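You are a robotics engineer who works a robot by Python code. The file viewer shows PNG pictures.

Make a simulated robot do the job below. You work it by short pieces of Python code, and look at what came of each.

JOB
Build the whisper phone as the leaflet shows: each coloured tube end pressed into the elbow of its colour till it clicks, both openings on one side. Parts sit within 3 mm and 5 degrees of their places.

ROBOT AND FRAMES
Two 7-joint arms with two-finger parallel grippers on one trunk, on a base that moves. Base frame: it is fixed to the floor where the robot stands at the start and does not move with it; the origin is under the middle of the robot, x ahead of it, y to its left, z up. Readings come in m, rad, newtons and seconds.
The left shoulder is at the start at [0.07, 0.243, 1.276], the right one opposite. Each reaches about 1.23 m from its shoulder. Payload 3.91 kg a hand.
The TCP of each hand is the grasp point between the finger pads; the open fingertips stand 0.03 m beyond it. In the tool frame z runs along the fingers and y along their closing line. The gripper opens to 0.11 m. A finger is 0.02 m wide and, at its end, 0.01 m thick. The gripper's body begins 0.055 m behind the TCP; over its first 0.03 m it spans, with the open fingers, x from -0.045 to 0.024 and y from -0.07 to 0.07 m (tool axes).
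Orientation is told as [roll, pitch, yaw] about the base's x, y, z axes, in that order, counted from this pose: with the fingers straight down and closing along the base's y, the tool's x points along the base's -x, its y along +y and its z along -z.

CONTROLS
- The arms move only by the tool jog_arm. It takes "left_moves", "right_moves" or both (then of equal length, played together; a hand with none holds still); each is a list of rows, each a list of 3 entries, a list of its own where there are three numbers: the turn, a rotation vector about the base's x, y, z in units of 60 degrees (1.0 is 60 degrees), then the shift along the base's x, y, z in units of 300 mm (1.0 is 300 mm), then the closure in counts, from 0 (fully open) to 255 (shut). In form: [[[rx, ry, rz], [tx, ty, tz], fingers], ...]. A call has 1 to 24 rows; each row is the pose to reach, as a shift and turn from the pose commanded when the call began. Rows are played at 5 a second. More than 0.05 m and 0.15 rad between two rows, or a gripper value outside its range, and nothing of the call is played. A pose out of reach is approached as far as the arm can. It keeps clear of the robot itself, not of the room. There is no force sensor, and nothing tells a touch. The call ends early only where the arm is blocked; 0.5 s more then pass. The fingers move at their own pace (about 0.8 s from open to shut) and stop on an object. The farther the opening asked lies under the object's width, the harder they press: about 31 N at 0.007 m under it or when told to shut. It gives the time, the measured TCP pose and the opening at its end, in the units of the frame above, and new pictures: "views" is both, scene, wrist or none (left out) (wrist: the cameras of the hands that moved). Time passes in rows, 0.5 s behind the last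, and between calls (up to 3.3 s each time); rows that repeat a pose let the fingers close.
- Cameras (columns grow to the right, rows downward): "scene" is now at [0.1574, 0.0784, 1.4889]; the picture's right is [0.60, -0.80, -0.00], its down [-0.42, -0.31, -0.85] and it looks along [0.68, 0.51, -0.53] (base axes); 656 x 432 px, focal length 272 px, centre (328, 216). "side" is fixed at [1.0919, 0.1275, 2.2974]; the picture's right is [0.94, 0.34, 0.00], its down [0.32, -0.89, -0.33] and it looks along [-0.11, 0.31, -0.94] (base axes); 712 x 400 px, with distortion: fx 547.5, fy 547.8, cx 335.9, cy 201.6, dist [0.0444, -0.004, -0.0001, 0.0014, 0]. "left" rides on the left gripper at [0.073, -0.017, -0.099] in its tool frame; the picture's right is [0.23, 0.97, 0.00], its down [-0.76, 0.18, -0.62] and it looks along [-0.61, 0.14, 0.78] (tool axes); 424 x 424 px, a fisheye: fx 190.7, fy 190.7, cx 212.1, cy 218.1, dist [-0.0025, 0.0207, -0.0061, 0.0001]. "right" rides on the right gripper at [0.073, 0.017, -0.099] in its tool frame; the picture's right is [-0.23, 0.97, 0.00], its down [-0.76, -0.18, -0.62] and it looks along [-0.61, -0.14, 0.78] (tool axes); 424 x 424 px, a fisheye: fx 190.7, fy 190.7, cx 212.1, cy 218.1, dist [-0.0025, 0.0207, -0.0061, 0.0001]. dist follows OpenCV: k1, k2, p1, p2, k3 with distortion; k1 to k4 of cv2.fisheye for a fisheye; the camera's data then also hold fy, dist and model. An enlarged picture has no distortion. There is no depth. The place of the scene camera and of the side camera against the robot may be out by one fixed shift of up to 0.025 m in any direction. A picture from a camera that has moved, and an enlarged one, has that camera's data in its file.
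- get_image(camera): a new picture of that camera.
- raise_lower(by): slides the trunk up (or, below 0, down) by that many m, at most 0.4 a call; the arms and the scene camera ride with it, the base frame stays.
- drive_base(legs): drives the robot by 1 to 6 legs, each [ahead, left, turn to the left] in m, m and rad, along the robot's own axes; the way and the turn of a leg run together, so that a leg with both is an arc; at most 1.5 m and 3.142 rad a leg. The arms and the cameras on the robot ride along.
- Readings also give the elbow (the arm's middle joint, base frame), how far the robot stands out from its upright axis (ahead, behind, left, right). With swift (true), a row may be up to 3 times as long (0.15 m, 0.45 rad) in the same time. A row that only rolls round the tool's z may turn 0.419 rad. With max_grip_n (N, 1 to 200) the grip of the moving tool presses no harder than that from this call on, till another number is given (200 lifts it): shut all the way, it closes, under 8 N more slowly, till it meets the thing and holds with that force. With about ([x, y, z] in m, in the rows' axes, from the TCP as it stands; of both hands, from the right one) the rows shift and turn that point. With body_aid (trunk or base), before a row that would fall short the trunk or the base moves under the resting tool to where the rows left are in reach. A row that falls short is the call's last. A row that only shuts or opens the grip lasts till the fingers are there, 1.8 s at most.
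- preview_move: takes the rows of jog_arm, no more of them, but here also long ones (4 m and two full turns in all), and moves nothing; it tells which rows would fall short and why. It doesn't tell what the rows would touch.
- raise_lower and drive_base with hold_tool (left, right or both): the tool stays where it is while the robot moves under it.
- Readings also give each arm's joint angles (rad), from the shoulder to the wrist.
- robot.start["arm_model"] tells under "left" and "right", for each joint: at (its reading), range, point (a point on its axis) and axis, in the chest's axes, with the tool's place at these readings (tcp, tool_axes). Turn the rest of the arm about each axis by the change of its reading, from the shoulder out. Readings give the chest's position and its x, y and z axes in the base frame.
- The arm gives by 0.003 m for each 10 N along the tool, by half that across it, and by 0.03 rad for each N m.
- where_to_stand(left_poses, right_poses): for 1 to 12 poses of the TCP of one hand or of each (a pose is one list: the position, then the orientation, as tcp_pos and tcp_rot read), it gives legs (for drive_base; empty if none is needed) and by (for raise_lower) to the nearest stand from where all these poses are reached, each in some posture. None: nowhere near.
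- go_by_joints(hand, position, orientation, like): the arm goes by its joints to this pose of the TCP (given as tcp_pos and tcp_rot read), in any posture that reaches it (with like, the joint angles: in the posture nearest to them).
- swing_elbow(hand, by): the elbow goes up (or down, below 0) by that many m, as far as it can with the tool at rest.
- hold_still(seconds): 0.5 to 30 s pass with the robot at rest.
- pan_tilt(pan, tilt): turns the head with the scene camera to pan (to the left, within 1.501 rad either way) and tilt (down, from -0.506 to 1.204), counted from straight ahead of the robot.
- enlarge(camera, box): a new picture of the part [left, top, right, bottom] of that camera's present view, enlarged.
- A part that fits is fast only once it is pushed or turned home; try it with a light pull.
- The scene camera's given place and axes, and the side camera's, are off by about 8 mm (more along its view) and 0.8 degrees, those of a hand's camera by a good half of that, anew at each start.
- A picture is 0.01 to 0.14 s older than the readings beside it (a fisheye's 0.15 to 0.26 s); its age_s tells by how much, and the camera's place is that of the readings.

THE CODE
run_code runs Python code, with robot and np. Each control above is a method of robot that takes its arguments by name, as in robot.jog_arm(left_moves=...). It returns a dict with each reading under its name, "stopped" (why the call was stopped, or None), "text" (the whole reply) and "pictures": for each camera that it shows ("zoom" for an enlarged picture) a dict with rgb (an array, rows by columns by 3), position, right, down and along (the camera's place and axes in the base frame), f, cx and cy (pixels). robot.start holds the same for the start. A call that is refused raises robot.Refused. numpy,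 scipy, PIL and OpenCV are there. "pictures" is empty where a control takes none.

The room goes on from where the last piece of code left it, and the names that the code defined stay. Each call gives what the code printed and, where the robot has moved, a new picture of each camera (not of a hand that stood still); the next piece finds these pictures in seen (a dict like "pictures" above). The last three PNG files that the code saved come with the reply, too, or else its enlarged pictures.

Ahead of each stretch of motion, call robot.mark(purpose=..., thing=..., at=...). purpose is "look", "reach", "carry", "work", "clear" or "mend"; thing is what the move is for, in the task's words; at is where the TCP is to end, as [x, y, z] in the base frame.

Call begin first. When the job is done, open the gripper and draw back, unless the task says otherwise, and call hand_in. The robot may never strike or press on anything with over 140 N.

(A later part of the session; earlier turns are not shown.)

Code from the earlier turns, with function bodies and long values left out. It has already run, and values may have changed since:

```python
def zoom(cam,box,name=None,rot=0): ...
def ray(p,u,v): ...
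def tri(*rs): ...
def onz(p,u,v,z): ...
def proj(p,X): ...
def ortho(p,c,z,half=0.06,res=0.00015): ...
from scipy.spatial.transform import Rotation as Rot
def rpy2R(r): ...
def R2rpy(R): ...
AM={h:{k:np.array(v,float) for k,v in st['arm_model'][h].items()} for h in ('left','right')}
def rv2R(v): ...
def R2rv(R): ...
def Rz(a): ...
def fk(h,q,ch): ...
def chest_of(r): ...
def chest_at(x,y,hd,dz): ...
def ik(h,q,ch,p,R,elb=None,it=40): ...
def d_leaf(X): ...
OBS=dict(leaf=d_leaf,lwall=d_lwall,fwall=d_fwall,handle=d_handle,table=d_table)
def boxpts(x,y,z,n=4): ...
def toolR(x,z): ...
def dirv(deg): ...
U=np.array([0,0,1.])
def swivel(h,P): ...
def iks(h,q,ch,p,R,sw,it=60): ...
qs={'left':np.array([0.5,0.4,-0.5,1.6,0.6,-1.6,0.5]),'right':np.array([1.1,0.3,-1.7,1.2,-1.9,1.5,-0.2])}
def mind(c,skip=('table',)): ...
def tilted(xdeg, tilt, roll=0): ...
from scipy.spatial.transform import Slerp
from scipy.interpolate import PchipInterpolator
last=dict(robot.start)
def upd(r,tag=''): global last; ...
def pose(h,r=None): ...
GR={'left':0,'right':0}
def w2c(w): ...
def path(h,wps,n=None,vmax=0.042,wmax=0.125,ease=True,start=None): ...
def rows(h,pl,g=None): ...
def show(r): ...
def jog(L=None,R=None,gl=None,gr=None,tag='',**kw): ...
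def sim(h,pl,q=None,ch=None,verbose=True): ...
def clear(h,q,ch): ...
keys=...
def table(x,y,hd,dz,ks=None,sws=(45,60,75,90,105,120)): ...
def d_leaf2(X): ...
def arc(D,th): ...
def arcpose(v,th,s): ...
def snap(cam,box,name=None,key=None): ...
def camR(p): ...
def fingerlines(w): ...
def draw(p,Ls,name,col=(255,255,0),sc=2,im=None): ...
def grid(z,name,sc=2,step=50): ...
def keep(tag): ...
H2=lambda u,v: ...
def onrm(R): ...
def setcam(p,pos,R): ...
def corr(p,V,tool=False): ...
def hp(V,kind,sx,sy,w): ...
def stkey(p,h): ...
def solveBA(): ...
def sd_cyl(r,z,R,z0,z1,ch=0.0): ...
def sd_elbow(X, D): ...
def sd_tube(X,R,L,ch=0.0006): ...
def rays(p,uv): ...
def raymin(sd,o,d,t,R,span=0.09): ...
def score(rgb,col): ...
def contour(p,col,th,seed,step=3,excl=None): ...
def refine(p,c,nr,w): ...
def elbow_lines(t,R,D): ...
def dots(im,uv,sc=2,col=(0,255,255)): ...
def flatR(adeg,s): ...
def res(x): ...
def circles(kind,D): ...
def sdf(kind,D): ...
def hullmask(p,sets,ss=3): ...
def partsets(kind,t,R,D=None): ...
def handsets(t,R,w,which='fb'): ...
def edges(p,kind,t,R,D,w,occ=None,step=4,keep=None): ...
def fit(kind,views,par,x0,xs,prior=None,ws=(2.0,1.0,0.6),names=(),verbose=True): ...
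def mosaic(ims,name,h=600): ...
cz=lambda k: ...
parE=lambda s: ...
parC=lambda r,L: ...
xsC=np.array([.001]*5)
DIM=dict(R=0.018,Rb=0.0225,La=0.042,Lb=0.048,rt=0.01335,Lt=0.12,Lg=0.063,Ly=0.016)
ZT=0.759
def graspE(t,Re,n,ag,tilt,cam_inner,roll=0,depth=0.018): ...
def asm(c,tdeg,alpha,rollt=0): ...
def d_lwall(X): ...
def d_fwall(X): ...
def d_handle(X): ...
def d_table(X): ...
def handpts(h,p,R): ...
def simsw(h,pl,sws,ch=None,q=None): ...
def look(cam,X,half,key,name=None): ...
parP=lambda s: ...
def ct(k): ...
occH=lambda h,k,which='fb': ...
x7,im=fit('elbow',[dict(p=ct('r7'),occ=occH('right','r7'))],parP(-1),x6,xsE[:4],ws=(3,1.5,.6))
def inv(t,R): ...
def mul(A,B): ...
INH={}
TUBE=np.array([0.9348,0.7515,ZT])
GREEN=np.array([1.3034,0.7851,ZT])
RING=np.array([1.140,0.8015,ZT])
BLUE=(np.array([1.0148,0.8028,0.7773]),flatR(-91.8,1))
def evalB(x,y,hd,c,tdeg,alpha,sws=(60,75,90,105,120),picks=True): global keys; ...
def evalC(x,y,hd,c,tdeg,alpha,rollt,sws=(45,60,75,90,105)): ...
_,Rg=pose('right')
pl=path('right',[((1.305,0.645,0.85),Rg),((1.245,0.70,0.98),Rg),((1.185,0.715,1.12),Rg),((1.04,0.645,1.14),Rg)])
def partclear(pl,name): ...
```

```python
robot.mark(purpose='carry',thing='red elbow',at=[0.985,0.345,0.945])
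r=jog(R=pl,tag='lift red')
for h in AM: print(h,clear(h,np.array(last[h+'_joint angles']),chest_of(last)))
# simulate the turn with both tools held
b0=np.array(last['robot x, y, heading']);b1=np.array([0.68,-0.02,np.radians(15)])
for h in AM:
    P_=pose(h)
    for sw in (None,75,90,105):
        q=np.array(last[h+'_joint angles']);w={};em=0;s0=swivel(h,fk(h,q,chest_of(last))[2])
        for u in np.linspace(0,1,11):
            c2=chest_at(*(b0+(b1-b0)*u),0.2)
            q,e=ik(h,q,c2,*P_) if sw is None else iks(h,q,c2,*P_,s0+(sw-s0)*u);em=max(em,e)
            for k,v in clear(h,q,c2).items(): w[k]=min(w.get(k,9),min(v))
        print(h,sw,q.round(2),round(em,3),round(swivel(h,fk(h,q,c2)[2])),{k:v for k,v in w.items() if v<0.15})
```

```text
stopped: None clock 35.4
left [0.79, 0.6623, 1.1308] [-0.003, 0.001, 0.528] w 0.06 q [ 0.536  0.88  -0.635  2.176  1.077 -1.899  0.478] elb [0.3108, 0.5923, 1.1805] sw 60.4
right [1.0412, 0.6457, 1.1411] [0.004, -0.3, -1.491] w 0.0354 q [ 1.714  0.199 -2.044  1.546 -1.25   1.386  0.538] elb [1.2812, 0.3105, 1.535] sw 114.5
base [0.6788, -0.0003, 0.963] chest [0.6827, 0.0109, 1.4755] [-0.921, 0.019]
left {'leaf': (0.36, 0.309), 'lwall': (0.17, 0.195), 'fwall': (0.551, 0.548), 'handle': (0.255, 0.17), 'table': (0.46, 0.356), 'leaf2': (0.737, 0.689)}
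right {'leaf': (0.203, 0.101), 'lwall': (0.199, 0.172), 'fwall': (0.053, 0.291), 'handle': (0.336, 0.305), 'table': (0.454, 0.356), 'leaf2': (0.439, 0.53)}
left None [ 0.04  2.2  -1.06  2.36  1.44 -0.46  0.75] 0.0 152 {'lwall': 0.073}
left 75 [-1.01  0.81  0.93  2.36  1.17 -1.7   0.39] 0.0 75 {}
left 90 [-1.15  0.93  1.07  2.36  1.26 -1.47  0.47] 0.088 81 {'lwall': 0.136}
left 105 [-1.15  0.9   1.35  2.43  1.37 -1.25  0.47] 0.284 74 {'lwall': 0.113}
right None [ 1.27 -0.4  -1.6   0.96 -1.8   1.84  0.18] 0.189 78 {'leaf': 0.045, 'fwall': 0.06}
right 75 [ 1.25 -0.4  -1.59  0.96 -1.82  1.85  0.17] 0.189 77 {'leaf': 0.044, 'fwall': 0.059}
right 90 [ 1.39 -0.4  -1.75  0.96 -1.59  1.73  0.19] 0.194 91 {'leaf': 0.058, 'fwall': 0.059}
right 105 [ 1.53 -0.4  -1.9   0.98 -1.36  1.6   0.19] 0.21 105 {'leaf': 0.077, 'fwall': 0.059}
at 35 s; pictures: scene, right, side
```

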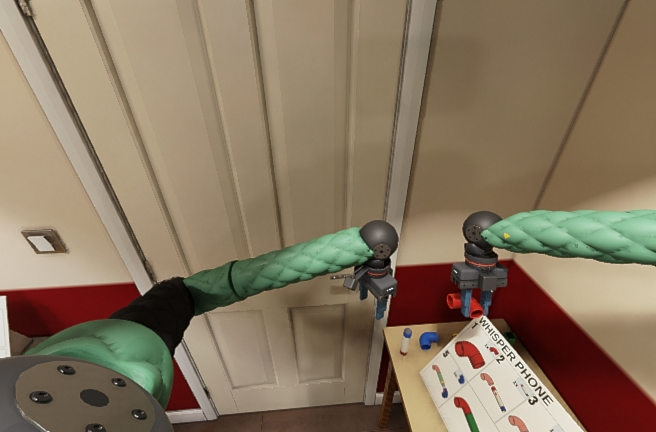

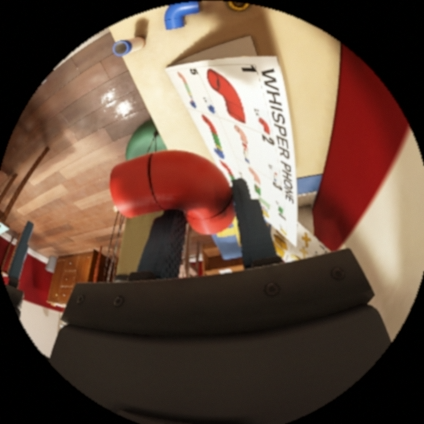

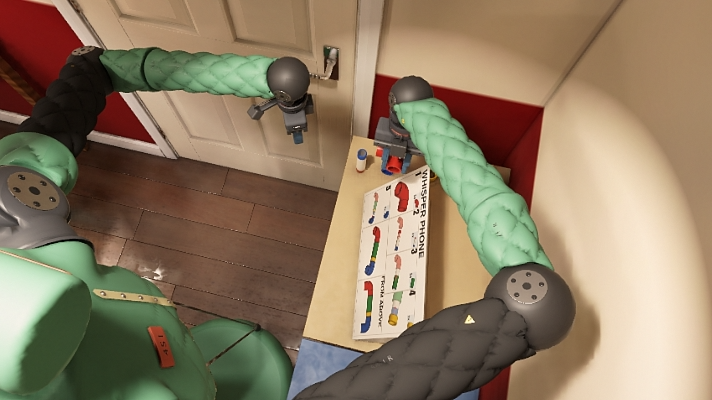

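```python
def armpts(h,q,ch):
    t,R,P,A=fk(h,q,ch);u=np.linspace(0,1,14)[:,None]
    X=np.vstack([P[1]+u*(P[3]-P[1]),P[3]+u*(P[5]-P[3]),P[5]+u*(t-0.11*R[:,2]-P[5])])
    r=np.r_[np.linspace(0.07,0.085,14),np.interp(u[:,0],[0,0.15,0.35,1],[0.088,0.07,0.056,0.043]),np.linspace(0.047,0.04,14)]
    Hp=handpts(h,t,R);return np.vstack([X,Hp]),np.r_[r,np.zeros(len(Hp))]
from scipy.spatial.distance import cdist
def armdist(qL,qR,ch):
    a,ra=armpts('left',qL,ch);b,rb=armpts('right',qR,ch);return float((cdist(a,b)-ra[:,None]-rb[None]).min())
def jpath(h,qe,ch=None,q=None,qo=None,n=13,verbose=True):
    ch=ch or chest_of(last);o='left' if h=='right' else 'right'
    q=np.array(last[h+'_joint angles']) if q is None else q;qo=np.array(last[o+'_joint angles']) if qo is None else qo;w={}
    for u in np.linspace(0,1,n):
        qq=q+(qe-q)*u;t,R,P,A=fk(h,qq,ch);c=clear(h,qq,ch);d=armdist(*((qq,qo) if h=='left' else (qo,qq)),ch)
        w['other']=round(min(w.get('other',9),d),3)
        for k,v in c.items(): w[k]=min(w.get(k,9),min(v))
        if verbose: print(round(u,2),t.round(2),'z',R[:,2].round(2),'elb',P[3].round(2),'other',round(d,3),{k:v for k,v in c.items() if min(v)<0.08})
    return w
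bA=np.array(last['robot x, y, heading']);bB=np.array([0.679,0.0,np.radians(15)])
def B2A(P):
    Rr=Rz(bA[2]-bB[2]);return np.r_[bA[:2],0]+Rr@(P[0]-np.r_[bB[:2],0]),Rr@P[1]
redB,blueB,nB=asm((0.99,0.33,0.93),97,17,0)
HOLD=mul(redB,inv(*INH['red']));HA=B2A(HOLD);ch=chest_of(last)
for sw in (85,100):
    qe,e=iks('right',np.array([1.0,0.2,-1.9,2.0,0.6,-0.9,0.6]),ch,*HA,sw);print(sw,qe.round(2),e,HA[0])
    print(jpath('right',qe,verbose=(sw==100)))
    w={}
    for u in np.linspace(0,1,11):
        for k,v in clear('right',qe,chest_at(*(bA+(bB-bA)*u),0.2)).items(): w[k]=min(w.get(k,9),min(v))
    print('turn',w)
```

```text
85 [ 1.16  0.15 -2.01  2.02  0.55 -0.88  0.79] 1.8402588590063073e-05 [0.6899 0.4651 0.9548]
{'other': 0.001, 'leaf': 0.101, 'lwall': 0.172, 'fwall': 0.053, 'handle': 0.2, 'table': 0.252, 'leaf2': 0.185}
turn {'leaf': 0.097, 'lwall': 0.377, 'fwall': 0.065, 'handle': 0.326, 'table': 0.168, 'leaf2': 0.145}
100 [ 1.34  0.05 -2.18  2.02  0.49 -0.76  1.06] 1.362810358476617e-05 [0.6899 0.4651 0.9548]
0.0 [1.04 0.64 1.15] z [ 0.03 -0.29 -0.96] elb [1.29 0.31 1.53] other 0.143 {'fwall': (0.053, 0.291)}
0.08 [0.97 0.63 1.12] z [-0.19 -0.27 -0.94] elb [1.28 0.32 1.52] other 0.09 {'fwall': (0.057, 0.338)}
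0.17 [0.91 0.61 1.1 ] z [-0.4  -0.24 -0.89] elb [1.28 0.32 1.5 ] other 0.037 {'fwall': (0.06, 0.383)}
0.25 [0.85 0.6  1.09] z [-0.57 -0.19 -0.8 ] elb [1.27 0.33 1.48] other 0.012 {'fwall': (0.065, 0.416)}
0.33 [0.8  0.59 1.09] z [-0.71 -0.12 -0.7 ] elb [1.27 0.33 1.47] other 0.006 {'fwall': (0.069, 0.447)}
0.42 [0.76 0.59 1.09] z [-0.8  -0.03 -0.6 ] elb [1.26 0.34 1.45] other 0.002 {'fwall': (0.074, 0.477)}
0.5 [0.73 0.58 1.08] z [-0.85  0.09 -0.53] elb [1.26 0.34 1.43] other 0.004 {}
0.58 [0.71 0.58 1.07] z [-0.85  0.2  -0.49] elb [1.25 0.34 1.42] other 0.015 {}
0.67 [0.69 0.57 1.05] z [-0.81  0.31 -0.49] elb [1.25 0.35 1.4 ] other 0.018 {}
0.75 [0.68 0.56 1.03] z [-0.75  0.39 -0.54] elb [1.24 0.35 1.38] other 0.047 {}
0.83 [0.68 0.54 1.01] z [-0.66  0.43 -0.62] elb [1.23 0.35 1.37] other 0.079 {}
0.92 [0.68 0.5  0.98] z [-0.54  0.43 -0.72] elb [1.22 0.35 1.35] other 0.11 {}
1.0 [0.69 0.47 0.95] z [-0.41  0.38 -0.83] elb [1.22 0.35 1.33] other 0.147 {}
{'other': 0.002, 'leaf': 0.101, 'lwall': 0.172, 'fwall': 0.053, 'handle': 0.207, 'table': 0.256, 'leaf2': 0.291}
turn {'leaf': 0.097, 'lwall': 0.377, 'fwall': 0.056, 'handle': 0.326, 'table': 0.168, 'leaf2': 0.228}
at 35 s; pictures: none, as the robot has not moved
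```

```python
def sim2(plL,plR,ch=None):
    ch=ch or chest_of(last);qL=np.array(last['left_joint angles']);qR=np.array(last['right_joint angles']);d=[]
    for i in range(len(plL or plR)):
        if plL: qL,_=ik('left',qL,ch,*plL[i],it=15)
        if plR: qR,_=ik('right',qR,ch,*plR[i],it=15)
        d.append(armdist(qL,qR,ch))
    print('arm-arm',np.round(d,2));return qL,qR
RT=tilted(210,0)
plL=path('left',[((0.84,0.70,1.03),RT),(TUBE+[0,0,0.12+0.055],RT)],n=10)
_,Rg=pose('right')
plR=path('right',[((0.95,0.53,1.13),Rz(0.1)@Rg),((0.85,0.43,1.08),Rz(0.25)@Rg)],n=10)
sim('left',plL);simsw('left',plL,(60,80,100));sim('right',plR);simsw('right',plR,(90,105,120))
qL1,qR1=sim2(plL,plR)
qe,e=iks('right',np.array([1.0,0.2,-1.9,2.0,0.6,-0.9,0.6]),ch,*HA,90)
qLg,_=ik('left',qL1,ch,TUBE+[0,0,0.118],RT)
print(jpath('right',qe,q=qR1,qo=qLg))
```

```text
sim left 10 rows q [ 0.61  0.59 -0.83  1.61  0.82 -1.65  0.25] err 0.0 elb [0.461 0.59  1.11 ] sw 55.0 {'leaf': (0.134, 0.076), 'lwall': (0.11, 0.095), 'fwall': (0.395, 0.392), 'handle': (0.123, 0.096), 'table': (0.245, 0.145), 'leaf2': (0.659, 0.626)}
 sw 60 [ 0.67  0.63 -0.92  1.61  0.88 -1.6   0.29] 0.0 {'leaf': (0.134, 0.076), 'lwall': (0.11, 0.095), 'handle': (0.122, 0.096)}
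 sw 80 [ 0.95  0.73 -1.35  1.61  1.1  -1.38  0.44] 0.0 {'leaf': (0.134, 0.076), 'lwall': (0.108, 0.095), 'handle': (0.123, 0.096)}
 sw 100 [ 1.27  0.72 -1.82  1.61  1.31 -1.14  0.53] 0.0 {'leaf': (0.134, 0.076), 'lwall': (0.064, 0.095), 'handle': (0.123, 0.096)}
sim right 10 rows q [ 1.68  0.09 -2.11  2.04 -1.45  1.22  0.91] err 0.0 elb [1.243 0.353 1.515] sw 113.7 {'leaf': (0.201, 0.102), 'lwall': (0.205, 0.179), 'fwall': (0.05, 0.303), 'handle': (0.329, 0.289), 'table': (0.394, 0.291), 'leaf2': (0.437, 0.497)}
 sw 90 [ 1.37  0.22 -1.82  2.04 -1.65  1.59  0.91] 0.0 {'fwall': (0.025, 0.303)}
 sw 105 [ 1.57  0.14 -2.01  2.04 -1.53  1.36  0.92] 0.0 {'fwall': (0.037, 0.303)}
 sw 120 [ 1.76  0.04 -2.18  2.04 -1.39  1.13  0.89] 0.0 {'fwall': (0.056, 0.303)}
arm-arm [0.12 0.09 0.07 0.07 0.04 0.05 0.07 0.09 0.1  0.11]
0.0 [0.85 0.43 1.08] z [ 0.1  -0.28 -0.96] elb [1.24 0.35 1.52] other 0.113 {}
0.08 [0.8  0.41 1.07] z [-0.14 -0.37 -0.92] elb [1.24 0.35 1.49] other 0.113 {}
0.17 [0.75 0.39 1.08] z [-0.37 -0.42 -0.83] elb [1.25 0.35 1.47] other 0.112 {}
0.25 [0.71 0.39 1.09] z [-0.57 -0.4  -0.71] elb [1.25 0.35 1.45] other 0.112 {}
0.33 [0.67 0.4  1.1 ] z [-0.74 -0.33 -0.59] elb [1.25 0.35 1.43] other 0.1 {}
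0.42 [0.65 0.41 1.1 ] z [-0.85 -0.21 -0.48] elb [1.25 0.35 1.41] other 0.065 {}
0.5 [0.63 0.43 1.1 ] z [-0.91 -0.06 -0.41] elb [1.25 0.34 1.39] other 0.043 {}
0.58 [0.62 0.46 1.1 ] z [-0.92  0.11 -0.38] elb [1.25 0.34 1.37] other 0.038 {}
0.67 [0.63 0.48 1.08] z [-0.88  0.26 -0.4 ] elb [1.24 0.33 1.35] other 0.03 {}
0.75 [0.64 0.49 1.06] z [-0.8   0.38 -0.47] elb [1.24 0.33 1.33] other 0.024 {}
0.83 [0.65 0.5  1.02] z [-0.69  0.44 -0.57] elb [1.24 0.32 1.31] other 0.048 {}
0.92 [0.67 0.49 0.99] z [-0.56  0.45 -0.7 ] elb [1.24 0.32 1.29] other 0.094 {}
1.0 [0.69 0.47 0.95] z [-0.41  0.38 -0.83] elb [1.24 0.31 1.27] other 0.122 {}
{'other': 0.024, 'leaf': 0.156, 'lwall': 0.332, 'fwall': 0.09, 'handle': 0.289, 'table': 0.259, 'leaf2': 0.219}
at 35 s; pictures: none, as the robot has not moved
```

```python
evalC(0.679,0.0,15,(1.0,0.22,0.93),97,17,0)
redB,blueB,nB=asm((1.0,0.22,0.93),97,17,0)
HOLD=mul(redB,inv(*INH['red']));HA=B2A(HOLD)
plR=path('right',[((0.96,0.52,1.14),Rz(0.1)@Rg),((0.86,0.40,1.08),Rz(0.25)@Rg)],n=10)
plL=path('left',[((0.80,0.675,1.07),RT),((0.85,0.71,1.0),RT),(TUBE+[0,0,0.12+0.055],RT)],n=10)
sim('right',plR);simsw('right',plR,(95,105));sim('left',plL)
qL1,qR1=sim2(plL,plR)
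qLg,_=ik('left',qL1,ch,TUBE+[0,0,0.118],RT)
for sw in (75,85):
    qe,e=iks('right',np.array([1.0,0.2,-1.9,2.0,0.6,-0.9,0.6]),ch,*HA,sw);print(sw,qe.round(2),e,HA[0])
    print(jpath('right',qe,q=qR1,qo=qLg,verbose=sw==85))
    w={}
    for u in np.linspace(0,1,11):
        for k,v in clear('right',qe,chest_at(*(bA+(bB-bA)*u),0.2)).items(): w[k]=min(w.get(k,9),min(v))
    print('turn',w)
```

```text
stance 0.679 0.0 15 (1.0, 0.22, 0.93) 97 17 0 n [ 0.04 -0.29  0.96]
  hold  45:X0.19ta 60:0.18le 75:0.15le 90:0.10fw 105:0.06fw [ 0.97  0.44 -1.88  2.2  -2.64  0.95 -2.58] (0.112, 'leaf')
  holdF  45:0.19ta 60:0.18le 75:0.15le 90:0.10fw 105:0.06fw [ 0.97  0.44 -1.88  2.2   0.5  -0.95  0.56] (0.112, 'leaf')
  ins  45:0.12le 60:0.12le 75:0.12le 90:0.09lw 105:0.04lw [-0.42  0.91 -0.13  2.05  2.06 -1.22 -0.09] (0.117, 'leaf')
  ins2  45:0.12le 60:0.12le 75:0.12le 90:0.08lw 105:0.05lw [-0.33  0.92 -0.34  2.07  2.02 -1.07 -0.08] (0.115, 'leaf')
  blueA  45:0.19le 60:0.14ha 75:0.09lw 90:0.06lw 105:0.04lw [ 0.25  1.06 -0.94  2.43  0.78 -1.57  2.6 ] (0.117, 'leaf')
sim right 10 rows q [ 1.69  0.12 -2.13  2.1  -1.48  1.21  0.94] err 0.0 elb [1.257 0.342 1.518] sw 113.9 {'leaf': (0.202, 0.102), 'lwall': (0.207, 0.181), 'fwall': (0.044, 0.303), 'handle': (0.331, 0.296), 'table': (0.393, 0.29), 'leaf2': (0.437, 0.478)}
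 sw 95 [ 1.43  0.24 -1.9   2.1  -1.63  1.51  0.95] 0.0 {'fwall': (0.017, 0.303)}
 sw 105 [ 1.57  0.18 -2.03  2.1  -1.56  1.35  0.95] 0.0 {'fwall': (0.028, 0.303)}
sim left 10 rows q [ 0.61  0.59 -0.82  1.61  0.82 -1.65  0.25] err 0.0 elb [0.461 0.59  1.109] sw 54.9 {'leaf': (0.134, 0.076), 'lwall': (0.11, 0.095), 'fwall': (0.395, 0.392), 'handle': (0.12, 0.093), 'table': (0.245, 0.145), 'leaf2': (0.659, 0.626)}
arm-arm [0.13 0.1  0.09 0.09 0.07 0.08 0.1  0.12 0.13 0.14]
75 [ 0.98  0.42 -1.88  2.19  0.5  -0.95  0.57] 3.1338798576062882e-06 [0.7685 0.3875 0.9548]
{'other': 0.069, 'leaf': 0.118, 'lwall': 0.363, 'fwall': 0.038, 'handle': 0.332, 'table': 0.21, 'leaf2': 0.078}
turn {'leaf': 0.111, 'lwall': 0.462, 'fwall': 0.045, 'handle': 0.409, 'table': 0.167, 'leaf2': 0.08}
85 [ 1.13  0.37 -2.03  2.19  0.46 -0.88  0.75] 0.00017649194338636957 [0.7685 0.3875 0.9548]
0.0 [0.86 0.4  1.08] z [ 0.1  -0.28 -0.96] elb [1.26 0.34 1.52] other 0.143 {}
0.08 [0.81 0.37 1.07] z [-0.15 -0.38 -0.91] elb [1.27 0.34 1.49] other 0.148 {'fwall': (0.073, 0.527)}
0.17 [0.77 0.35 1.08] z [-0.39 -0.43 -0.81] elb [1.27 0.33 1.47] other 0.153 {'fwall': (0.065, 0.555)}
0.25 [0.73 0.35 1.09] z [-0.6  -0.41 -0.68] elb [1.28 0.32 1.44] other 0.157 {'fwall': (0.058, 0.581)}
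0.33 [0.7  0.35 1.1 ] z [-0.77 -0.33 -0.55] elb [1.29 0.31 1.42] other 0.131 {'fwall': (0.052, 0.587)}
0.42 [0.68 0.37 1.11] z [-0.88 -0.19 -0.43] elb [1.3  0.3  1.39] other 0.103 {'fwall': (0.047, 0.591)}
0.5 [0.67 0.39 1.12] z [-0.94 -0.02 -0.35] elb [1.3  0.29 1.37] other 0.086 {'fwall': (0.043, 0.592)}
0.58 [0.67 0.41 1.11] z [-0.93  0.15 -0.32] elb [1.31 0.28 1.35] other 0.089 {'fwall': (0.04, 0.589)}
0.67 [0.68 0.43 1.09] z [-0.88  0.31 -0.35] elb [1.31 0.26 1.32] other 0.099 {'fwall': (0.038, 0.579)}
0.75 [0.7  0.44 1.06] z [-0.79  0.43 -0.43] elb [1.31 0.25 1.3 ] other 0.099 {'fwall': (0.036, 0.57)}
0.83 [0.72 0.44 1.03] z [-0.68  0.49 -0.55] elb [1.32 0.23 1.28] other 0.121 {'fwall': (0.035, 0.562)}
0.92 [0.74 0.42 0.99] z [-0.55  0.47 -0.69] elb [1.32 0.22 1.26] other 0.166 {'fwall': (0.036, 0.556)}
1.0 [0.77 0.39 0.95] z [-0.41  0.38 -0.83] elb [1.32 0.2  1.24] other 0.219 {'fwall': (0.037, 0.551)}
{'other': 0.086, 'leaf': 0.133, 'lwall': 0.363, 'fwall': 0.035, 'handle': 0.347, 'table': 0.21, 'leaf2': 0.13}
turn {'leaf': 0.111, 'lwall': 0.462, 'fwall': 0.028, 'handle': 0.409, 'table': 0.167, 'leaf2': 0.13}
at 35 s; pictures: none, as the robot has not moved
```

```python
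redB,blueB,nB=asm((1.0,0.28,0.92),97,17,0)
HOLD=mul(redB,inv(*INH['red']));HA=B2A(HOLD)
plR=path('right',[((0.95,0.535,1.14),Rz(0.1)@Rg),((0.84,0.425,1.07),Rz(0.25)@Rg)],n=10)
plL=path('left',[((0.80,0.675,1.07),RT),((0.85,0.71,1.0),RT),(TUBE+[0,0,0.12+0.055],RT)],n=10)
sim('right',plR);simsw('right',plR,(100,))
qL1,qR1=sim2(plL,plR)
qe,e=iks('right',np.array([1.0,0.2,-1.9,2.0,0.6,-0.9,0.6]),ch,*HA,82);print(qe.round(2),jpath('right',qe,q=qR1,qo=qLg,verbose=False))
pv=robot.preview_move(left_moves=rows('left',plL),right_moves=rows('right',plR))['text'];print(pv)
assert 'every row' in pv and min(armdist(qL1,qR1,ch),1)>0.05
robot.mark(purpose='reach',thing='tube',at=(TUBE+[0,0,0.118]).tolist())
r=jog(L=plL,R=plR,gl=np.linspace(GR['left'],w2c(0.05),10),tag='to tube')
r=upd(robot.hold_still(seconds=0.5),'hold')
for h in AM: print(h,clear(h,np.array(last[h+'_joint angles']),chest_of(last)))
look('left',TUBE+[0,0,0.085],0.05,'l3')
parV=lambda x:(x[:3],np.eye(3),DIM)
xt,im=fit('tube',[dict(p=ct('l3'),occ=occH('left','l3'))],parV,TUBE,xsC[:3],ws=(3,1.5,.6));mosaic(im,'a.png')
```

```text
sim right 10 rows q [ 1.67  0.07 -2.12  2.03 -1.47  1.21  0.93] err 0.0 elb [1.235 0.359 1.508] sw 113.6 {'leaf': (0.202, 0.103), 'lwall': (0.206, 0.179), 'fwall': (0.051, 0.305), 'handle': (0.329, 0.289), 'table': (0.386, 0.282), 'leaf2': (0.437, 0.502)}
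 sw 100 [ 1.49  0.15 -1.97  2.03 -1.58  1.42  0.94] 0.0 {'fwall': (0.033, 0.305)}
arm-arm [0.13 0.1  0.08 0.07 0.05 0.06 0.08 0.1  0.1  0.1 ]
[ 1.1   0.27 -1.98  2.08  0.51 -0.89  0.71] {'other': 0.046, 'leaf': 0.113, 'lwall': 0.336, 'fwall': 0.068, 'handle': 0.303, 'table': 0.226, 'leaf2': 0.131}
every row is in reach
stopped: None clock 38.6
left [0.935, 0.7506, 0.9323] [-0.003, 0.001, 0.526] w 0.0507 q [ 0.668  0.632 -0.923  1.634  0.878 -1.609  0.312] elb [0.4485, 0.608, 1.1325] sw 60.1
right [0.838, 0.4241, 1.0696] [0.006, -0.3, -1.241] w 0.0354 q [ 1.677  0.065 -2.119  2.054 -1.471  1.211  0.949] elb [1.2288, 0.355, 1.5154] sw 113.7
base [0.6788, -0.0003, 0.963] chest [0.6824, 0.0094, 1.4742] [-0.921, 0.019]
left {'leaf': (0.136, 0.077), 'lwall': (0.119, 0.103), 'fwall': (0.397, 0.394), 'handle': (0.131, 0.111), 'table': (0.251, 0.15), 'leaf2': (0.654, 0.621)}
right {'leaf': (0.337, 0.269), 'lwall': (0.377, 0.344), 'fwall': (0.103, 0.522), 'handle': (0.395, 0.331), 'table': (0.391, 0.287), 'leaf2': (0.441, 0.504)}
tube [0.9364 0.7522 0.7582] med mm [0.106] [144]
at 39 s; pictures: scene, right, left, side, a.png
```

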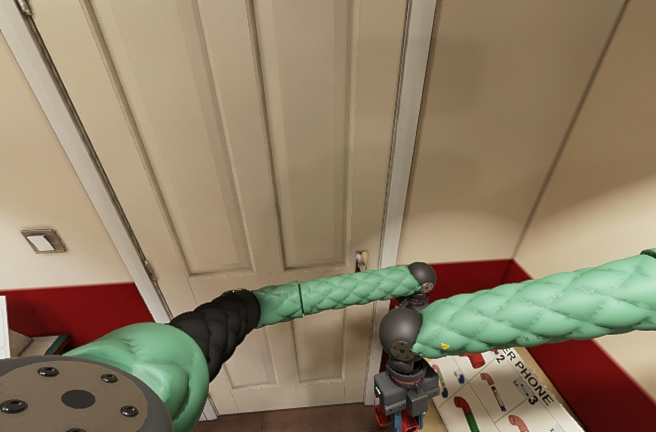

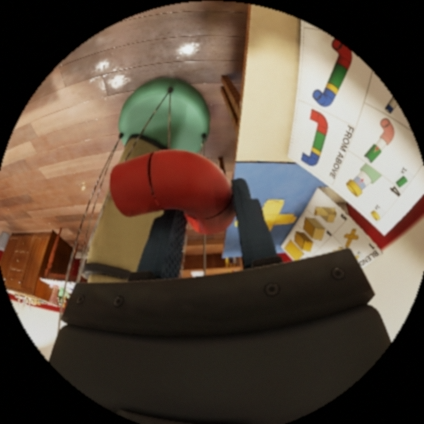

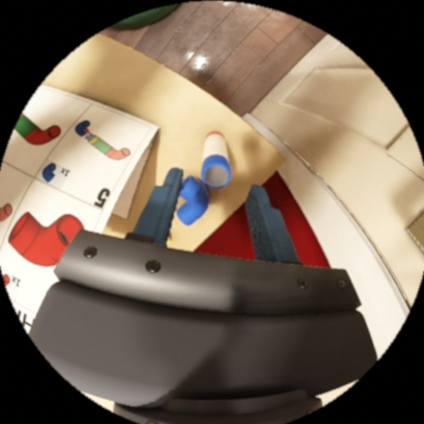

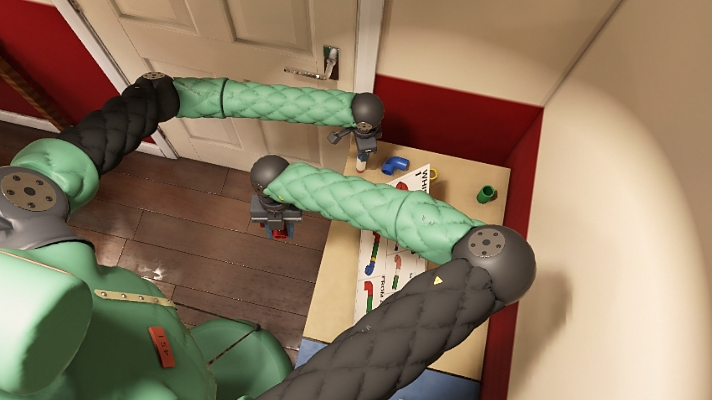

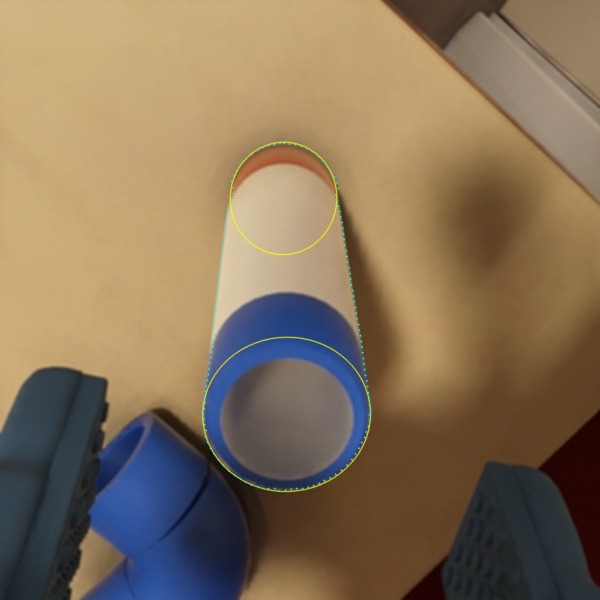

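```python
look('left',BLUE[0]+[0.015,-0.015,0],0.05,'l4')
p0,_=pose('left');gp=xt+[0,0,0.100]
pl=[(p0+(gp-p0)*u,RT) for u in (0.2,0.55,0.82,0.96,1.0,1.0)]
sim('left',pl)
r=jog(L=pl,gl=[GR['left']]*5+[255],tag='grasp tube')
r=upd(robot.hold_still(seconds=0.5),'hold')
look('left',xt+[0,0,0.08],0.055,'l5')
xt2,im=fit('tube',[dict(p=ct('l5'),occ=occH('left','l5'))],parV,xt,xsC[:3],ws=(3,1.5,.6))
t,R=pose('left');draw(ct('l5'),[t+L@R.T for L in fingerlines(last['left_width']+0.002)],'a.png',col=(0,255,0),im=im[0]);
INH['tube']=mul(inv(t,R),(xt2,np.eye(3)));print(INH['tube'])
```

```text
sim left 6 rows q [ 0.63  0.59 -0.95  1.49  0.84 -1.49  0.25] err 0.0 elb [0.466 0.593 1.111] sw 60.4 {'leaf': (0.101, 0.046), 'lwall': (0.118, 0.095), 'fwall': (0.393, 0.391), 'handle': (0.098, 0.106), 'table': (0.169, 0.069), 'leaf2': (0.643, 0.613)}
stopped: None clock 41.1
left [0.9379, 0.7534, 0.8591] [0.003, -0.001, 0.517] w 0.0257 q [ 0.63   0.592 -0.949  1.518  0.826 -1.506  0.26 ] elb [0.4608, 0.5903, 1.112] sw 60.2
right [0.8377, 0.4239, 1.0695] [0.006, -0.3, -1.239] w 0.0354 q [ 1.677  0.063 -2.119  2.054 -1.471  1.211  0.949] elb [1.2303, 0.3557, 1.5128] sw 113.7
base [0.6788, -0.0003, 0.963] chest [0.6825, 0.0093, 1.4742] [-0.921, 0.019]
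tube [0.9371 0.753  0.7594] med mm [0.076] [61]
(array([ 0.0011, -0.0003,  0.0998]), array([[-0.8693, -0.4943, -0.001 ],
       [-0.4943,  0.8693,  0.003 ],
       [-0.0006,  0.0031, -1.    ]]))
at 42 s; pictures: scene, left, side, a.png
```

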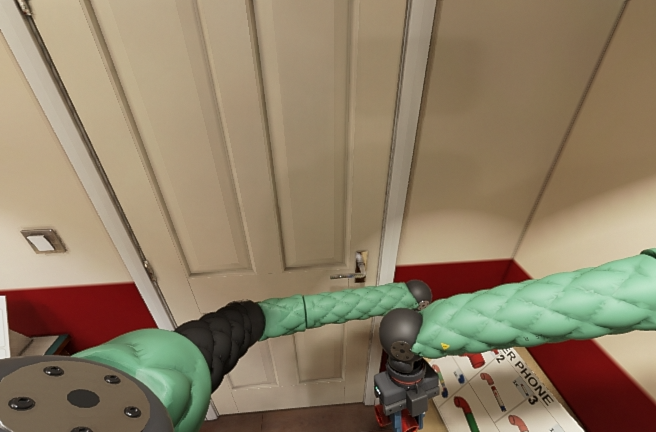

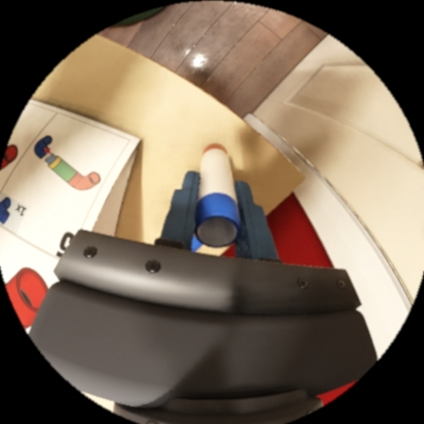

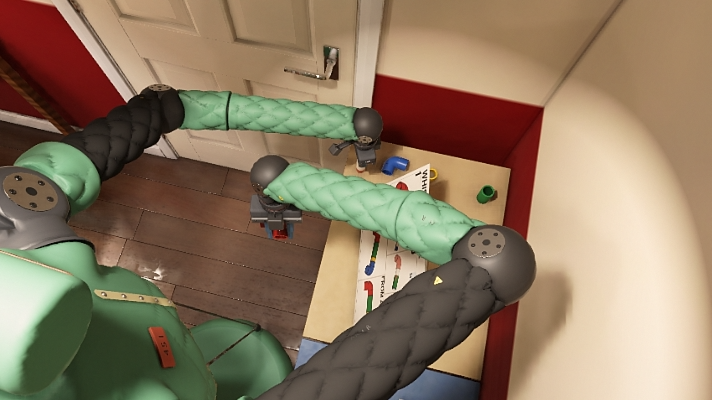

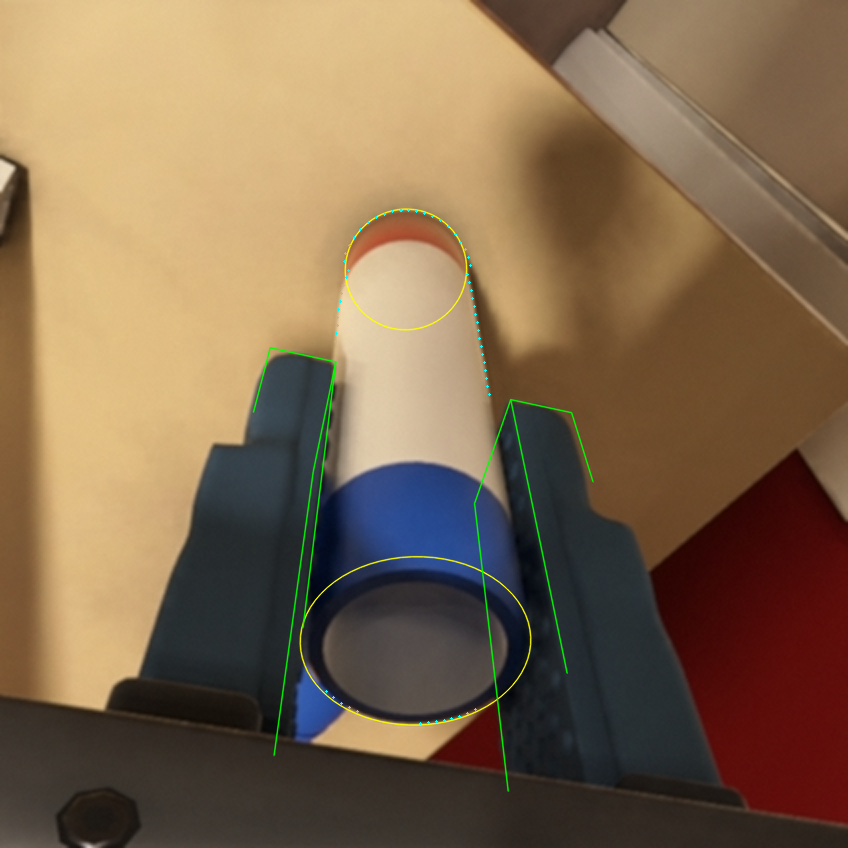

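```python
ch=chest_of(last)
qe,e=iks('right',np.array([1.0,0.2,-1.9,2.0,0.6,-0.9,0.6]),ch,*HA,80);w=jpath('right',qe,verbose=False);print(qe.round(2),e,w)
qn=np.array(last['right_joint angles']);XL,rL=armpts('left',np.array(last['left_joint angles']),ch)
Xr=np.vstack(circles('elbow',DIM))[::6];dd=[]
for u in np.linspace(0,1,15):
    t,R=mul(fk('right',qn+(qe-qn)*u,ch)[:2],INH['red']);dd.append((cdist(t+Xr@R.T,XL)-rL).min())
print('part to left arm',np.round(dd,3))
assert min(w.values())>0.04 and min(dd)>0.03
robot.mark(purpose='carry',thing='red elbow',at=HOLD[0].tolist())
r=upd(robot.go_by_joints(hand='right',position=HA[0].tolist(),orientation=R2rpy(HA[1]).tolist(),like=qe.tolist()),'flip');show(r)
```

```text
[ 1.07  0.28 -1.95  2.08  0.52 -0.9   0.67] 1.0837762508656081e-05 {'other': 0.055, 'leaf': 0.106, 'lwall': 0.344, 'fwall': 0.068, 'handle': 0.301, 'table': 0.226, 'leaf2': 0.118}
part to left arm [0.188 0.19  0.182 0.152 0.121 0.093 0.073 0.067 0.063 0.055 0.059 0.079 0.113 0.154 0.202]
Traceback (most recent call last):
  File "code47", line 11, in <module>
    r=upd(robot.go_by_joints(hand='right',position=HA[0].tolist(),orientation=R2rpy(HA[1]).tolist(),like=qe.tolist()),'flip');show(r)
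          ~~~~~~~~~~~~~~~~~~^^^^^^^^^^^^^^^^^^^^^^^^^^^^^^^^^^^^^^^^^^^^^^^^^^^^^^^^^^^^^^^^^^^^^^^^^^^^^^^^^^^^^^^^^
Refused: it found no way there; nothing moved
at 42 s; pictures: scene, side
```

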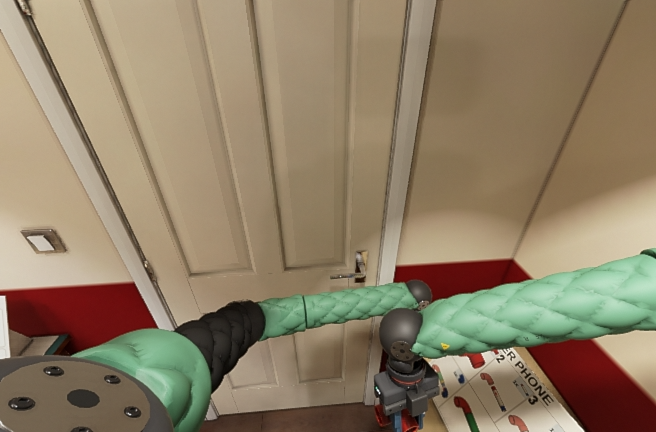

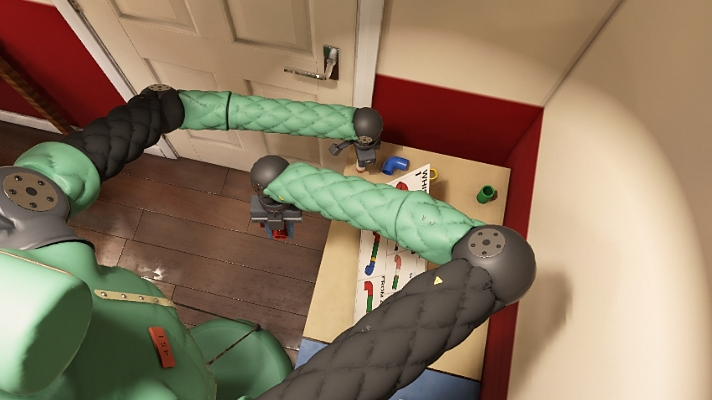

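```python
ch=chest_of(last)
tB=redB[1][:,0];bBv=redB[1][:,1];RI=toolR(-bBv,-tB)
p0,R0_=pose('left')
Rmid=Slerp([0,1],Rot.from_matrix([R0_,RI]))(0.2).as_matrix()
plL=path('left',[(p0+[-0.002,-0.004,0.035],R0_),((0.925,0.70,0.935),Rmid)],vmax=0.035)
qL1=sim('left',plL);print(partclear(plL,'tube'))
qR=np.array(last['right_joint angles'])
for sw in (None,50,60,75):
    q=qL1;w={};em=0;s0=swivel('left',fk('left',q,ch)[2]);dm=9
    for u in np.linspace(0,1,11):
        c2=chest_at(*(bA+(bB-bA)*u),0.2)
        q,e=ik('left',q,c2,*plL[-1]) if sw is None else iks('left',q,c2,*plL[-1],s0+(sw-s0)*u);em=max(em,e);dm=min(dm,armdist(q,qR,c2))
        for k,v in clear('left',q,c2).items(): w[k]=min(w.get(k,9),min(v))
    print(sw,q.round(2),round(em,3),round(swivel('left',fk('left',q,c2)[2])),{k:v for k,v in w.items() if v<0.15},round(dm,3))
w={}
for u in np.linspace(0,1,21):
    for k,v in clear('right',qR,chest_at(*(bA+(bB-bA)*u),0.2)).items(): w[k]=min(w.get(k,9),min(v))
print('right rides',w)
```

```text
sim left 5 rows q [ 0.6   0.64 -0.85  1.65  1.1  -1.61  0.21] err 0.0 elb [0.435 0.593 1.118] sw 58.2 {'leaf': (0.108, 0.052), 'lwall': (0.105, 0.095), 'fwall': (0.392, 0.39), 'handle': (0.102, 0.106), 'table': (0.188, 0.088), 'leaf2': (0.647, 0.583)}
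{'leaf': 0.058, 'table': 0.018}
None [-0.32  1.65 -0.55  1.94  1.64 -0.66  0.4 ] 0.0 129 {'leaf': 0.094, 'lwall': 0.015, 'handle': 0.115, 'table': 0.135} 0.113
50 [-0.41  0.59  0.47  1.94  0.96 -1.77  0.09] 0.0 50 {'leaf': 0.094, 'lwall': 0.113, 'handle': 0.115, 'table': 0.135} 0.113
60 [-0.48  0.72  0.41  1.94  1.06 -1.64  0.17] 0.0 60 {'leaf': 0.094, 'lwall': 0.113, 'handle': 0.115, 'table': 0.135} 0.113
75 [-0.59  0.91  0.33  1.94  1.2  -1.44  0.26] 0.0 75 {'leaf': 0.094, 'lwall': 0.113, 'handle': 0.115, 'table': 0.135} 0.113
right rides {'leaf': 0.13, 'lwall': 0.338, 'fwall': 0.037, 'handle': 0.327, 'table': 0.287, 'leaf2': 0.24}
at 42 s; pictures: none, as the robot has not moved
```

```python
ch=chest_of(last);qn=np.array(last['right_joint angles'])
def dev(h,qe):
    q=np.array(last[h+'_joint angles']);T=np.array([fk(h,q+(qe-q)*u,ch)[0] for u in np.linspace(0,1,21)]);a,b=T[0],T[-1]
    s=np.clip((T-a)@(b-a)/((b-a)@(b-a)),0,1);return round(np.linalg.norm(T-a-s[:,None]*(b-a),axis=1).max(),3),round(np.linalg.norm(T-np.linspace(a,b,21),axis=1).max(),3)
print('tried',dev('right',qe))
for c,al,sw in [((1.0,0.28,0.92),17,100),((1.0,0.24,0.98),17,80),((1.0,0.24,0.98),30,80),((0.97,0.22,1.0),30,75),((0.97,0.22,1.0),40,75),((0.97,0.24,0.98),30,90)]:
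    rB,_,_=asm(c,97,al,0);H=B2A(mul(rB,inv(*INH['red'])))
    q2,e=iks('right',np.array([1.0,0.2,-1.9,2.0,0.6,-0.9,0.6]),ch,*H,sw);w=jpath('right',q2,verbose=False)
    w2=min(min(clear('right',q2,chest_at(*(bA+(bB-bA)*u),0.2))['fwall']) for u in np.linspace(0,1,11))
    print(c,al,sw,H[0],q2.round(2),dev('right',q2),{k:v for k,v in w.items() if v<0.12},w2)
```

```text
tried (np.float64(0.183), np.float64(0.183))
(1.0, 0.28, 0.92) 17 100 [0.7298 0.4334 0.9448] [ 1.33  0.14 -2.2   2.08  0.43 -0.76  1.05] (np.float64(0.152), np.float64(0.153)) {'other': 0.09, 'fwall': 0.085} 0.039
(1.0, 0.24, 0.98) 17 80 [0.7556 0.4028 1.0048] [ 1.11  0.36 -1.91  2.23  0.56 -0.98  0.67] (np.float64(0.184), np.float64(0.189)) {'other': 0.053, 'fwall': 0.042} 0.032
(1.0, 0.24, 0.98) 30 80 [0.76   0.3987 1.0084] [ 1.07  0.44 -1.93  2.25  0.32 -0.77  0.75] (np.float64(0.161), np.float64(0.167)) {'other': 0.082, 'fwall': 0.026, 'leaf2': 0.108} 0.023
(0.97, 0.22, 1.0) 30 75 [0.75   0.3641 1.0284] [ 1.01  0.47 -1.89  2.33  0.3  -0.86  0.72] (np.float64(0.157), np.float64(0.173)) {'other': 0.073, 'fwall': 0.029, 'leaf2': 0.087} 0.03
(0.97, 0.22, 1.0) 40 75 [0.7537 0.3606 1.0301] [ 0.97  0.53 -1.91  2.33  0.09 -0.68  0.82] (np.float64(0.136), np.float64(0.155)) {'other': 0.096, 'fwall': 0.021, 'leaf2': 0.077} 0.026
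(0.97, 0.24, 0.98) 30 90 [0.7371 0.3794 1.0084] [ 1.22  0.33 -2.12  2.27  0.15 -0.78  1.07] (np.float64(0.128), np.float64(0.146)) {'other': 0.098, 'fwall': 0.034} 0.019
at 42 s; pictures: none, as the robot has not moved
```

```python
qe,e=iks('right',np.array([1.0,0.2,-1.9,2.0,0.6,-0.9,0.6]),ch,*HA,100)
robot.mark(purpose='carry',thing='red elbow',at=HOLD[0].tolist())
r=upd(robot.go_by_joints(hand='right',position=HA[0].tolist(),orientation=R2rpy(HA[1]).tolist(),like=qe.tolist()),'flip');show(r)
```

```text
Traceback (most recent call last):
  File "code50", line 4, in <module>
    r=upd(robot.go_by_joints(hand='right',position=HA[0].tolist(),orientation=R2rpy(HA[1]).tolist(),like=qe.tolist()),'flip');show(r)
          ~~~~~~~~~~~~~~~~~~^^^^^^^^^^^^^^^^^^^^^^^^^^^^^^^^^^^^^^^^^^^^^^^^^^^^^^^^^^^^^^^^^^^^^^^^^^^^^^^^^^^^^^^^^
Refused: it found no way there; nothing moved
at 42 s; pictures: scene, side
```

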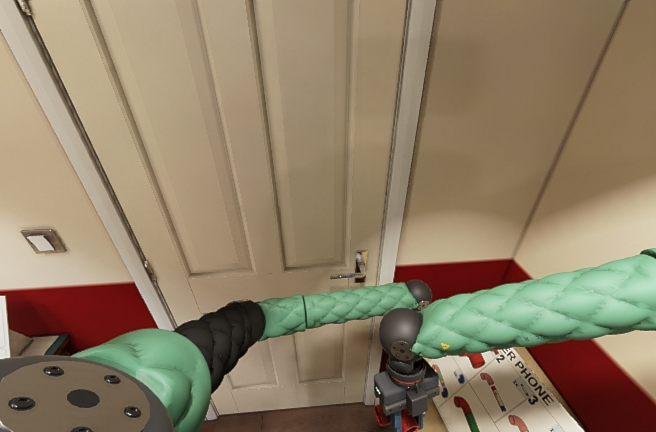

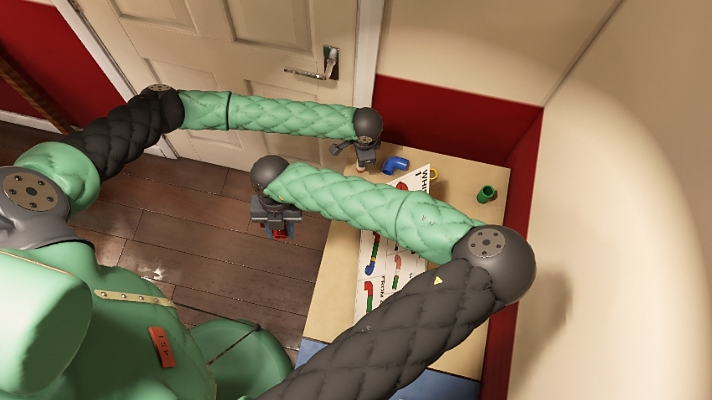

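```python
ch=chest_of(last)
redB,blueB,nB=asm((0.995,0.28,0.92),95,17,8)
HOLD=mul(redB,inv(*INH['red']));HA=B2A(HOLD)
tB=redB[1][:,0];bBv=redB[1][:,1];RI=toolR(-bBv,-tB)
pR0,RR0=pose('right')
# split the turn into a yaw about the vertical (counter-clockwise) and a small remaining tilt
az=lambda R:np.arctan2(R[1,0],R[0,0])
dyaw=(az(HA[1])-az(RR0))%(2*np.pi);rem=R2rv((Rz(dyaw)@RR0).T@HA[1]);print(np.degrees(dyaw),rem)
def rpose(u): return pR0+(HA[0]-pR0)*u,Rz(dyaw*u)@RR0@rv2R(rem*u)
w=np.ones(24);w[0]=0.6;w[-1]=0.5;u1=0.845
plR=[rpose(u) for u in np.cumsum(w)/w.sum()*u1]
print(max(np.linalg.norm(R2rv(b[1]@a[1].T)) for a,b in zip(plR,plR[1:])))
PRE=B2A((redB[0]+tB*(0.042+0.1+0.085),RI));print(PRE[0])
p0,R0_=pose('left');sl=Slerp([0,1],Rot.from_matrix([R0_,PRE[1]]))
plL=path('left',[(p0+[-0.003,-0.004,0.035],R0_),((0.86,0.72,0.93),sl(0.12).as_matrix()),((0.70,0.67,0.96),sl(0.5).as_matrix()),PRE],n=24)
qL1=sim('left',plL);simsw('left',plL,(50,60,80));print(partclear(plL,'tube'))
qR1=sim('right',plR);sim2(plL,plR)
sim('right',[rpose(u) for u in np.linspace(u1,1,6)],q=qR1)
for h,q in (('left',qL1),('right',qR1)):
    w={}
    for u in np.linspace(0,1,21):
        for k,v in clear(h,q,chest_at(*(bA+(bB-bA)*u),0.2)).items(): w[k]=min(w.get(k,9),min(v))
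    print(h,'rides',w)
print(robot.preview_move(left_moves=rows('left',plL),right_moves=rows('right',plR))['text'])
print(robot.preview_move(right_moves=rows('right',[rpose(u) for u in np.linspace(0.05,1,20)]))['text'])
```

```text
203.47443389029465 [-0.1544 -0.295  -0.0248]
0.13291823267659783
[0.5856 0.5705 0.9864]
sim left 24 rows q [-0.38  1.18 -0.22  1.9   2.37 -1.23 -0.21] err 0.0 elb [0.089 0.443 1.266] sw 95.3 {'leaf': (0.106, 0.05), 'lwall': (0.088, 0.094), 'fwall': (0.392, 0.39), 'handle': (0.07, 0.062), 'table': (0.185, 0.084), 'leaf2': (0.646, 0.615)}
 sw 50 [-0.36  0.57  0.27  1.9   1.9  -1.79  0.14] 0.001 {'leaf': (0.106, 0.05), 'lwall': (0.088, 0.094), 'handle': (0.07, 0.062), 'table': (0.185, 0.084)}
 sw 60 [-0.39  0.7   0.18  1.9   1.99 -1.66  0.08] 0.001 {'leaf': (0.106, 0.05), 'lwall': (0.088, 0.094), 'handle': (0.07, 0.062), 'table': (0.185, 0.084)}
 sw 80 [-0.43  0.98 -0.01  1.9   2.19 -1.4  -0.06] 0.0 {'leaf': (0.106, 0.05), 'lwall': (0.088, 0.094), 'handle': (0.07, 0.062), 'table': (0.185, 0.084)}
{'leaf': 0.067, 'table': 0.015}
sim right 24 rows q [ 1.71 -0.26 -2.51  2.14 -2.86  0.85 -0.83] err 0.0115 elb [1.088 0.431 1.516] sw 134.5 {'leaf': (0.332, 0.265), 'lwall': (0.37, 0.336), 'fwall': (0.111, 0.523), 'handle': (0.383, 0.319), 'table': (0.296, 0.214), 'leaf2': (0.442, 0.507)}
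arm-arm [0.11 0.1  0.1  0.1  0.11 0.12 0.14 0.16 0.17 0.17 0.17 0.16 0.16 0.15 0.14 0.14 0.14 0.13 0.13 0.14 0.14 0.14 0.14 0.14]
sim right 6 rows q [ 1.54 -0.02 -2.4   2.06 -2.86  0.51 -1.64] err 0.0003 elb [1.199 0.379 1.428] sw 119.5 {'leaf': (0.249, 0.288), 'lwall': (0.432, 0.423), 'fwall': (0.131, 0.581), 'handle': (0.408, 0.374), 'table': (0.271, 0.214), 'leaf2': (0.384, 0.485)}
left rides {'leaf': 0.098, 'lwall': 0.068, 'fwall': 0.377, 'handle': 0.054, 'table': 0.179, 'leaf2': 0.44}
right rides {'leaf': 0.096, 'lwall': 0.421, 'fwall': 0.102, 'handle': 0.384, 'table': 0.171, 'leaf2': 0.264}
every row is in reach
right hand would fall short: row 18 (row 18: joint 5, 7 at its end (1 is at the shoulder); short by 0.002 m and 0.052 rad; another posture of the arm reaches the last pose; with body_aid the robot looks for a place from which the rows are in reach)
at 42 s; pictures: scene, side
```

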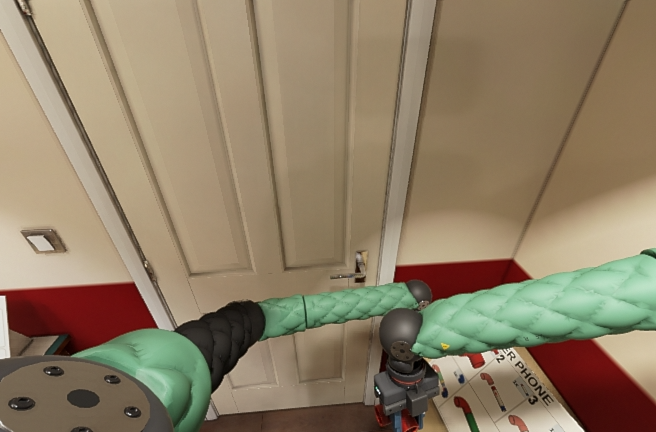

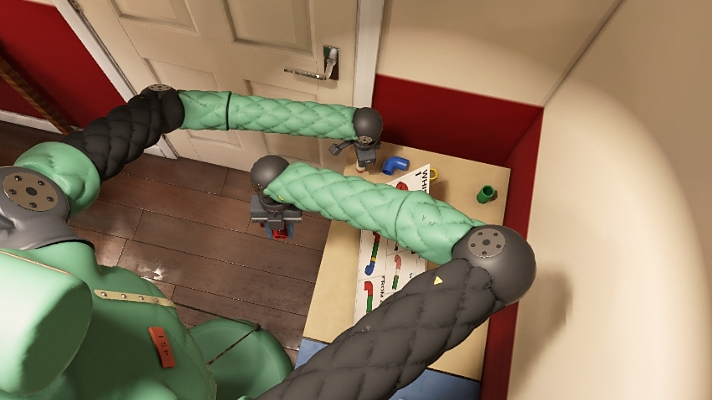

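```python
redB,blueB,nB=asm((0.995,0.28,0.92),97,17,0)
HOLD=mul(redB,inv(*INH['red']));HA=B2A(HOLD)
tB=redB[1][:,0];bBv=redB[1][:,1];RI=toolR(-bBv,-tB)
qn=np.array(last['right_joint angles'])
def jrows(h,qw,n,ch=None,end=None):
    """tool poses along a smooth joint path through the postures qw, shifted onto the measured start pose"""
    ch=ch or chest_of(last);qw=np.array([last[h+'_joint angles']]+list(qw))
    s=np.r_[0,np.cumsum(np.linalg.norm(np.diff(qw,axis=0),axis=1))];f=PchipInterpolator(s/s[-1],qw)
    uu=np.linspace(0,1,201);T=[fk(h,f(u),ch)[:2] for u in uu]
    d=np.r_[0,np.cumsum([max(np.linalg.norm(b[0]-a[0])/0.05,np.linalg.norm(R2rv(b[1]@a[1].T))/0.15) for a,b in zip(T,T[1:])])]
    n=n or int(np.ceil(d[-1]/0.9))+1
    w=np.ones(n);w[0]=0.6;w[-1]=0.45;us=np.interp(np.cumsum(w)/w.sum()*d[-1],d,uu)
    p0,R0m=pose(h);dp=p0-T[0][0];dR=R2rv(R0m@T[0][1].T);out=[]
    for u in us:
        t,R=fk(h,f(u),ch)[:2];out.append((t+dp*(1-u),rv2R(dR*(1-u))@onrm(R)))
    print('rows',n,'step',round(d[-1]/w.sum(),2));return out
for sw in (90,100,110):
    qe,e=iks('right',np.array([1.0,0.2,-1.9,2.0,0.6,-0.9,0.6]),ch,*HA,sw)
    plR=jrows('right',[qe],None);qq=sim('right',plR)
    print(sw,qe.round(2),robot.preview_move(right_moves=rows('right',plR))['text'])
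    for a in (1.2,-1.2):
        if len(plR)<24: print('   roll',a,robot.preview_move(right_moves=rows('right',plR+[(plR[-1][0],plR[-1][1]@Rz(a))]))['text'][:150])
```

```text
rows 24 step 0.89
sim right 24 rows q [ 1.72 -0.29 -2.57  2.09 -0.02 -0.63  2.01] err 0.0024 elb [1.073 0.435 1.517] sw 139.2 {'leaf': (0.167, 0.276), 'lwall': (0.372, 0.342), 'fwall': (0.064, 0.529), 'handle': (0.388, 0.317), 'table': (0.28, 0.231), 'leaf2': (0.194, 0.491)}
90 [ 1.21  0.21 -2.09  2.09  0.48 -0.83  0.87] every row is in reach
rows 24 step 0.86
sim right 24 rows q [ 1.73 -0.31 -2.57  2.09 -0.04 -0.63  2.06] err 0.013 elb [1.061 0.438 1.524] sw 140.2 {'leaf': (0.181, 0.275), 'lwall': (0.372, 0.343), 'fwall': (0.064, 0.529), 'handle': (0.389, 0.327), 'table': (0.286, 0.24), 'leaf2': (0.213, 0.498)}
100 [ 1.33  0.13 -2.21  2.09  0.42 -0.77  1.06] every row is in reach
rows 23 step 0.88
sim right 23 rows q [ 1.74 -0.32 -2.57  2.09 -0.05 -0.63  2.08] err 0.0162 elb [1.057 0.439 1.527] sw 140.6 {'leaf': (0.194, 0.275), 'lwall': (0.372, 0.343), 'fwall': (0.067, 0.529), 'handle': (0.389, 0.328), 'table': (0.288, 0.243), 'leaf2': (0.232, 0.501)}
110 [ 1.44  0.04 -2.31  2.09  0.34 -0.71  1.28] every row is in reach
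   roll 1.2 every row is in reach
   roll -1.2 every row is in reach
at 42 s; pictures: scene, side
```

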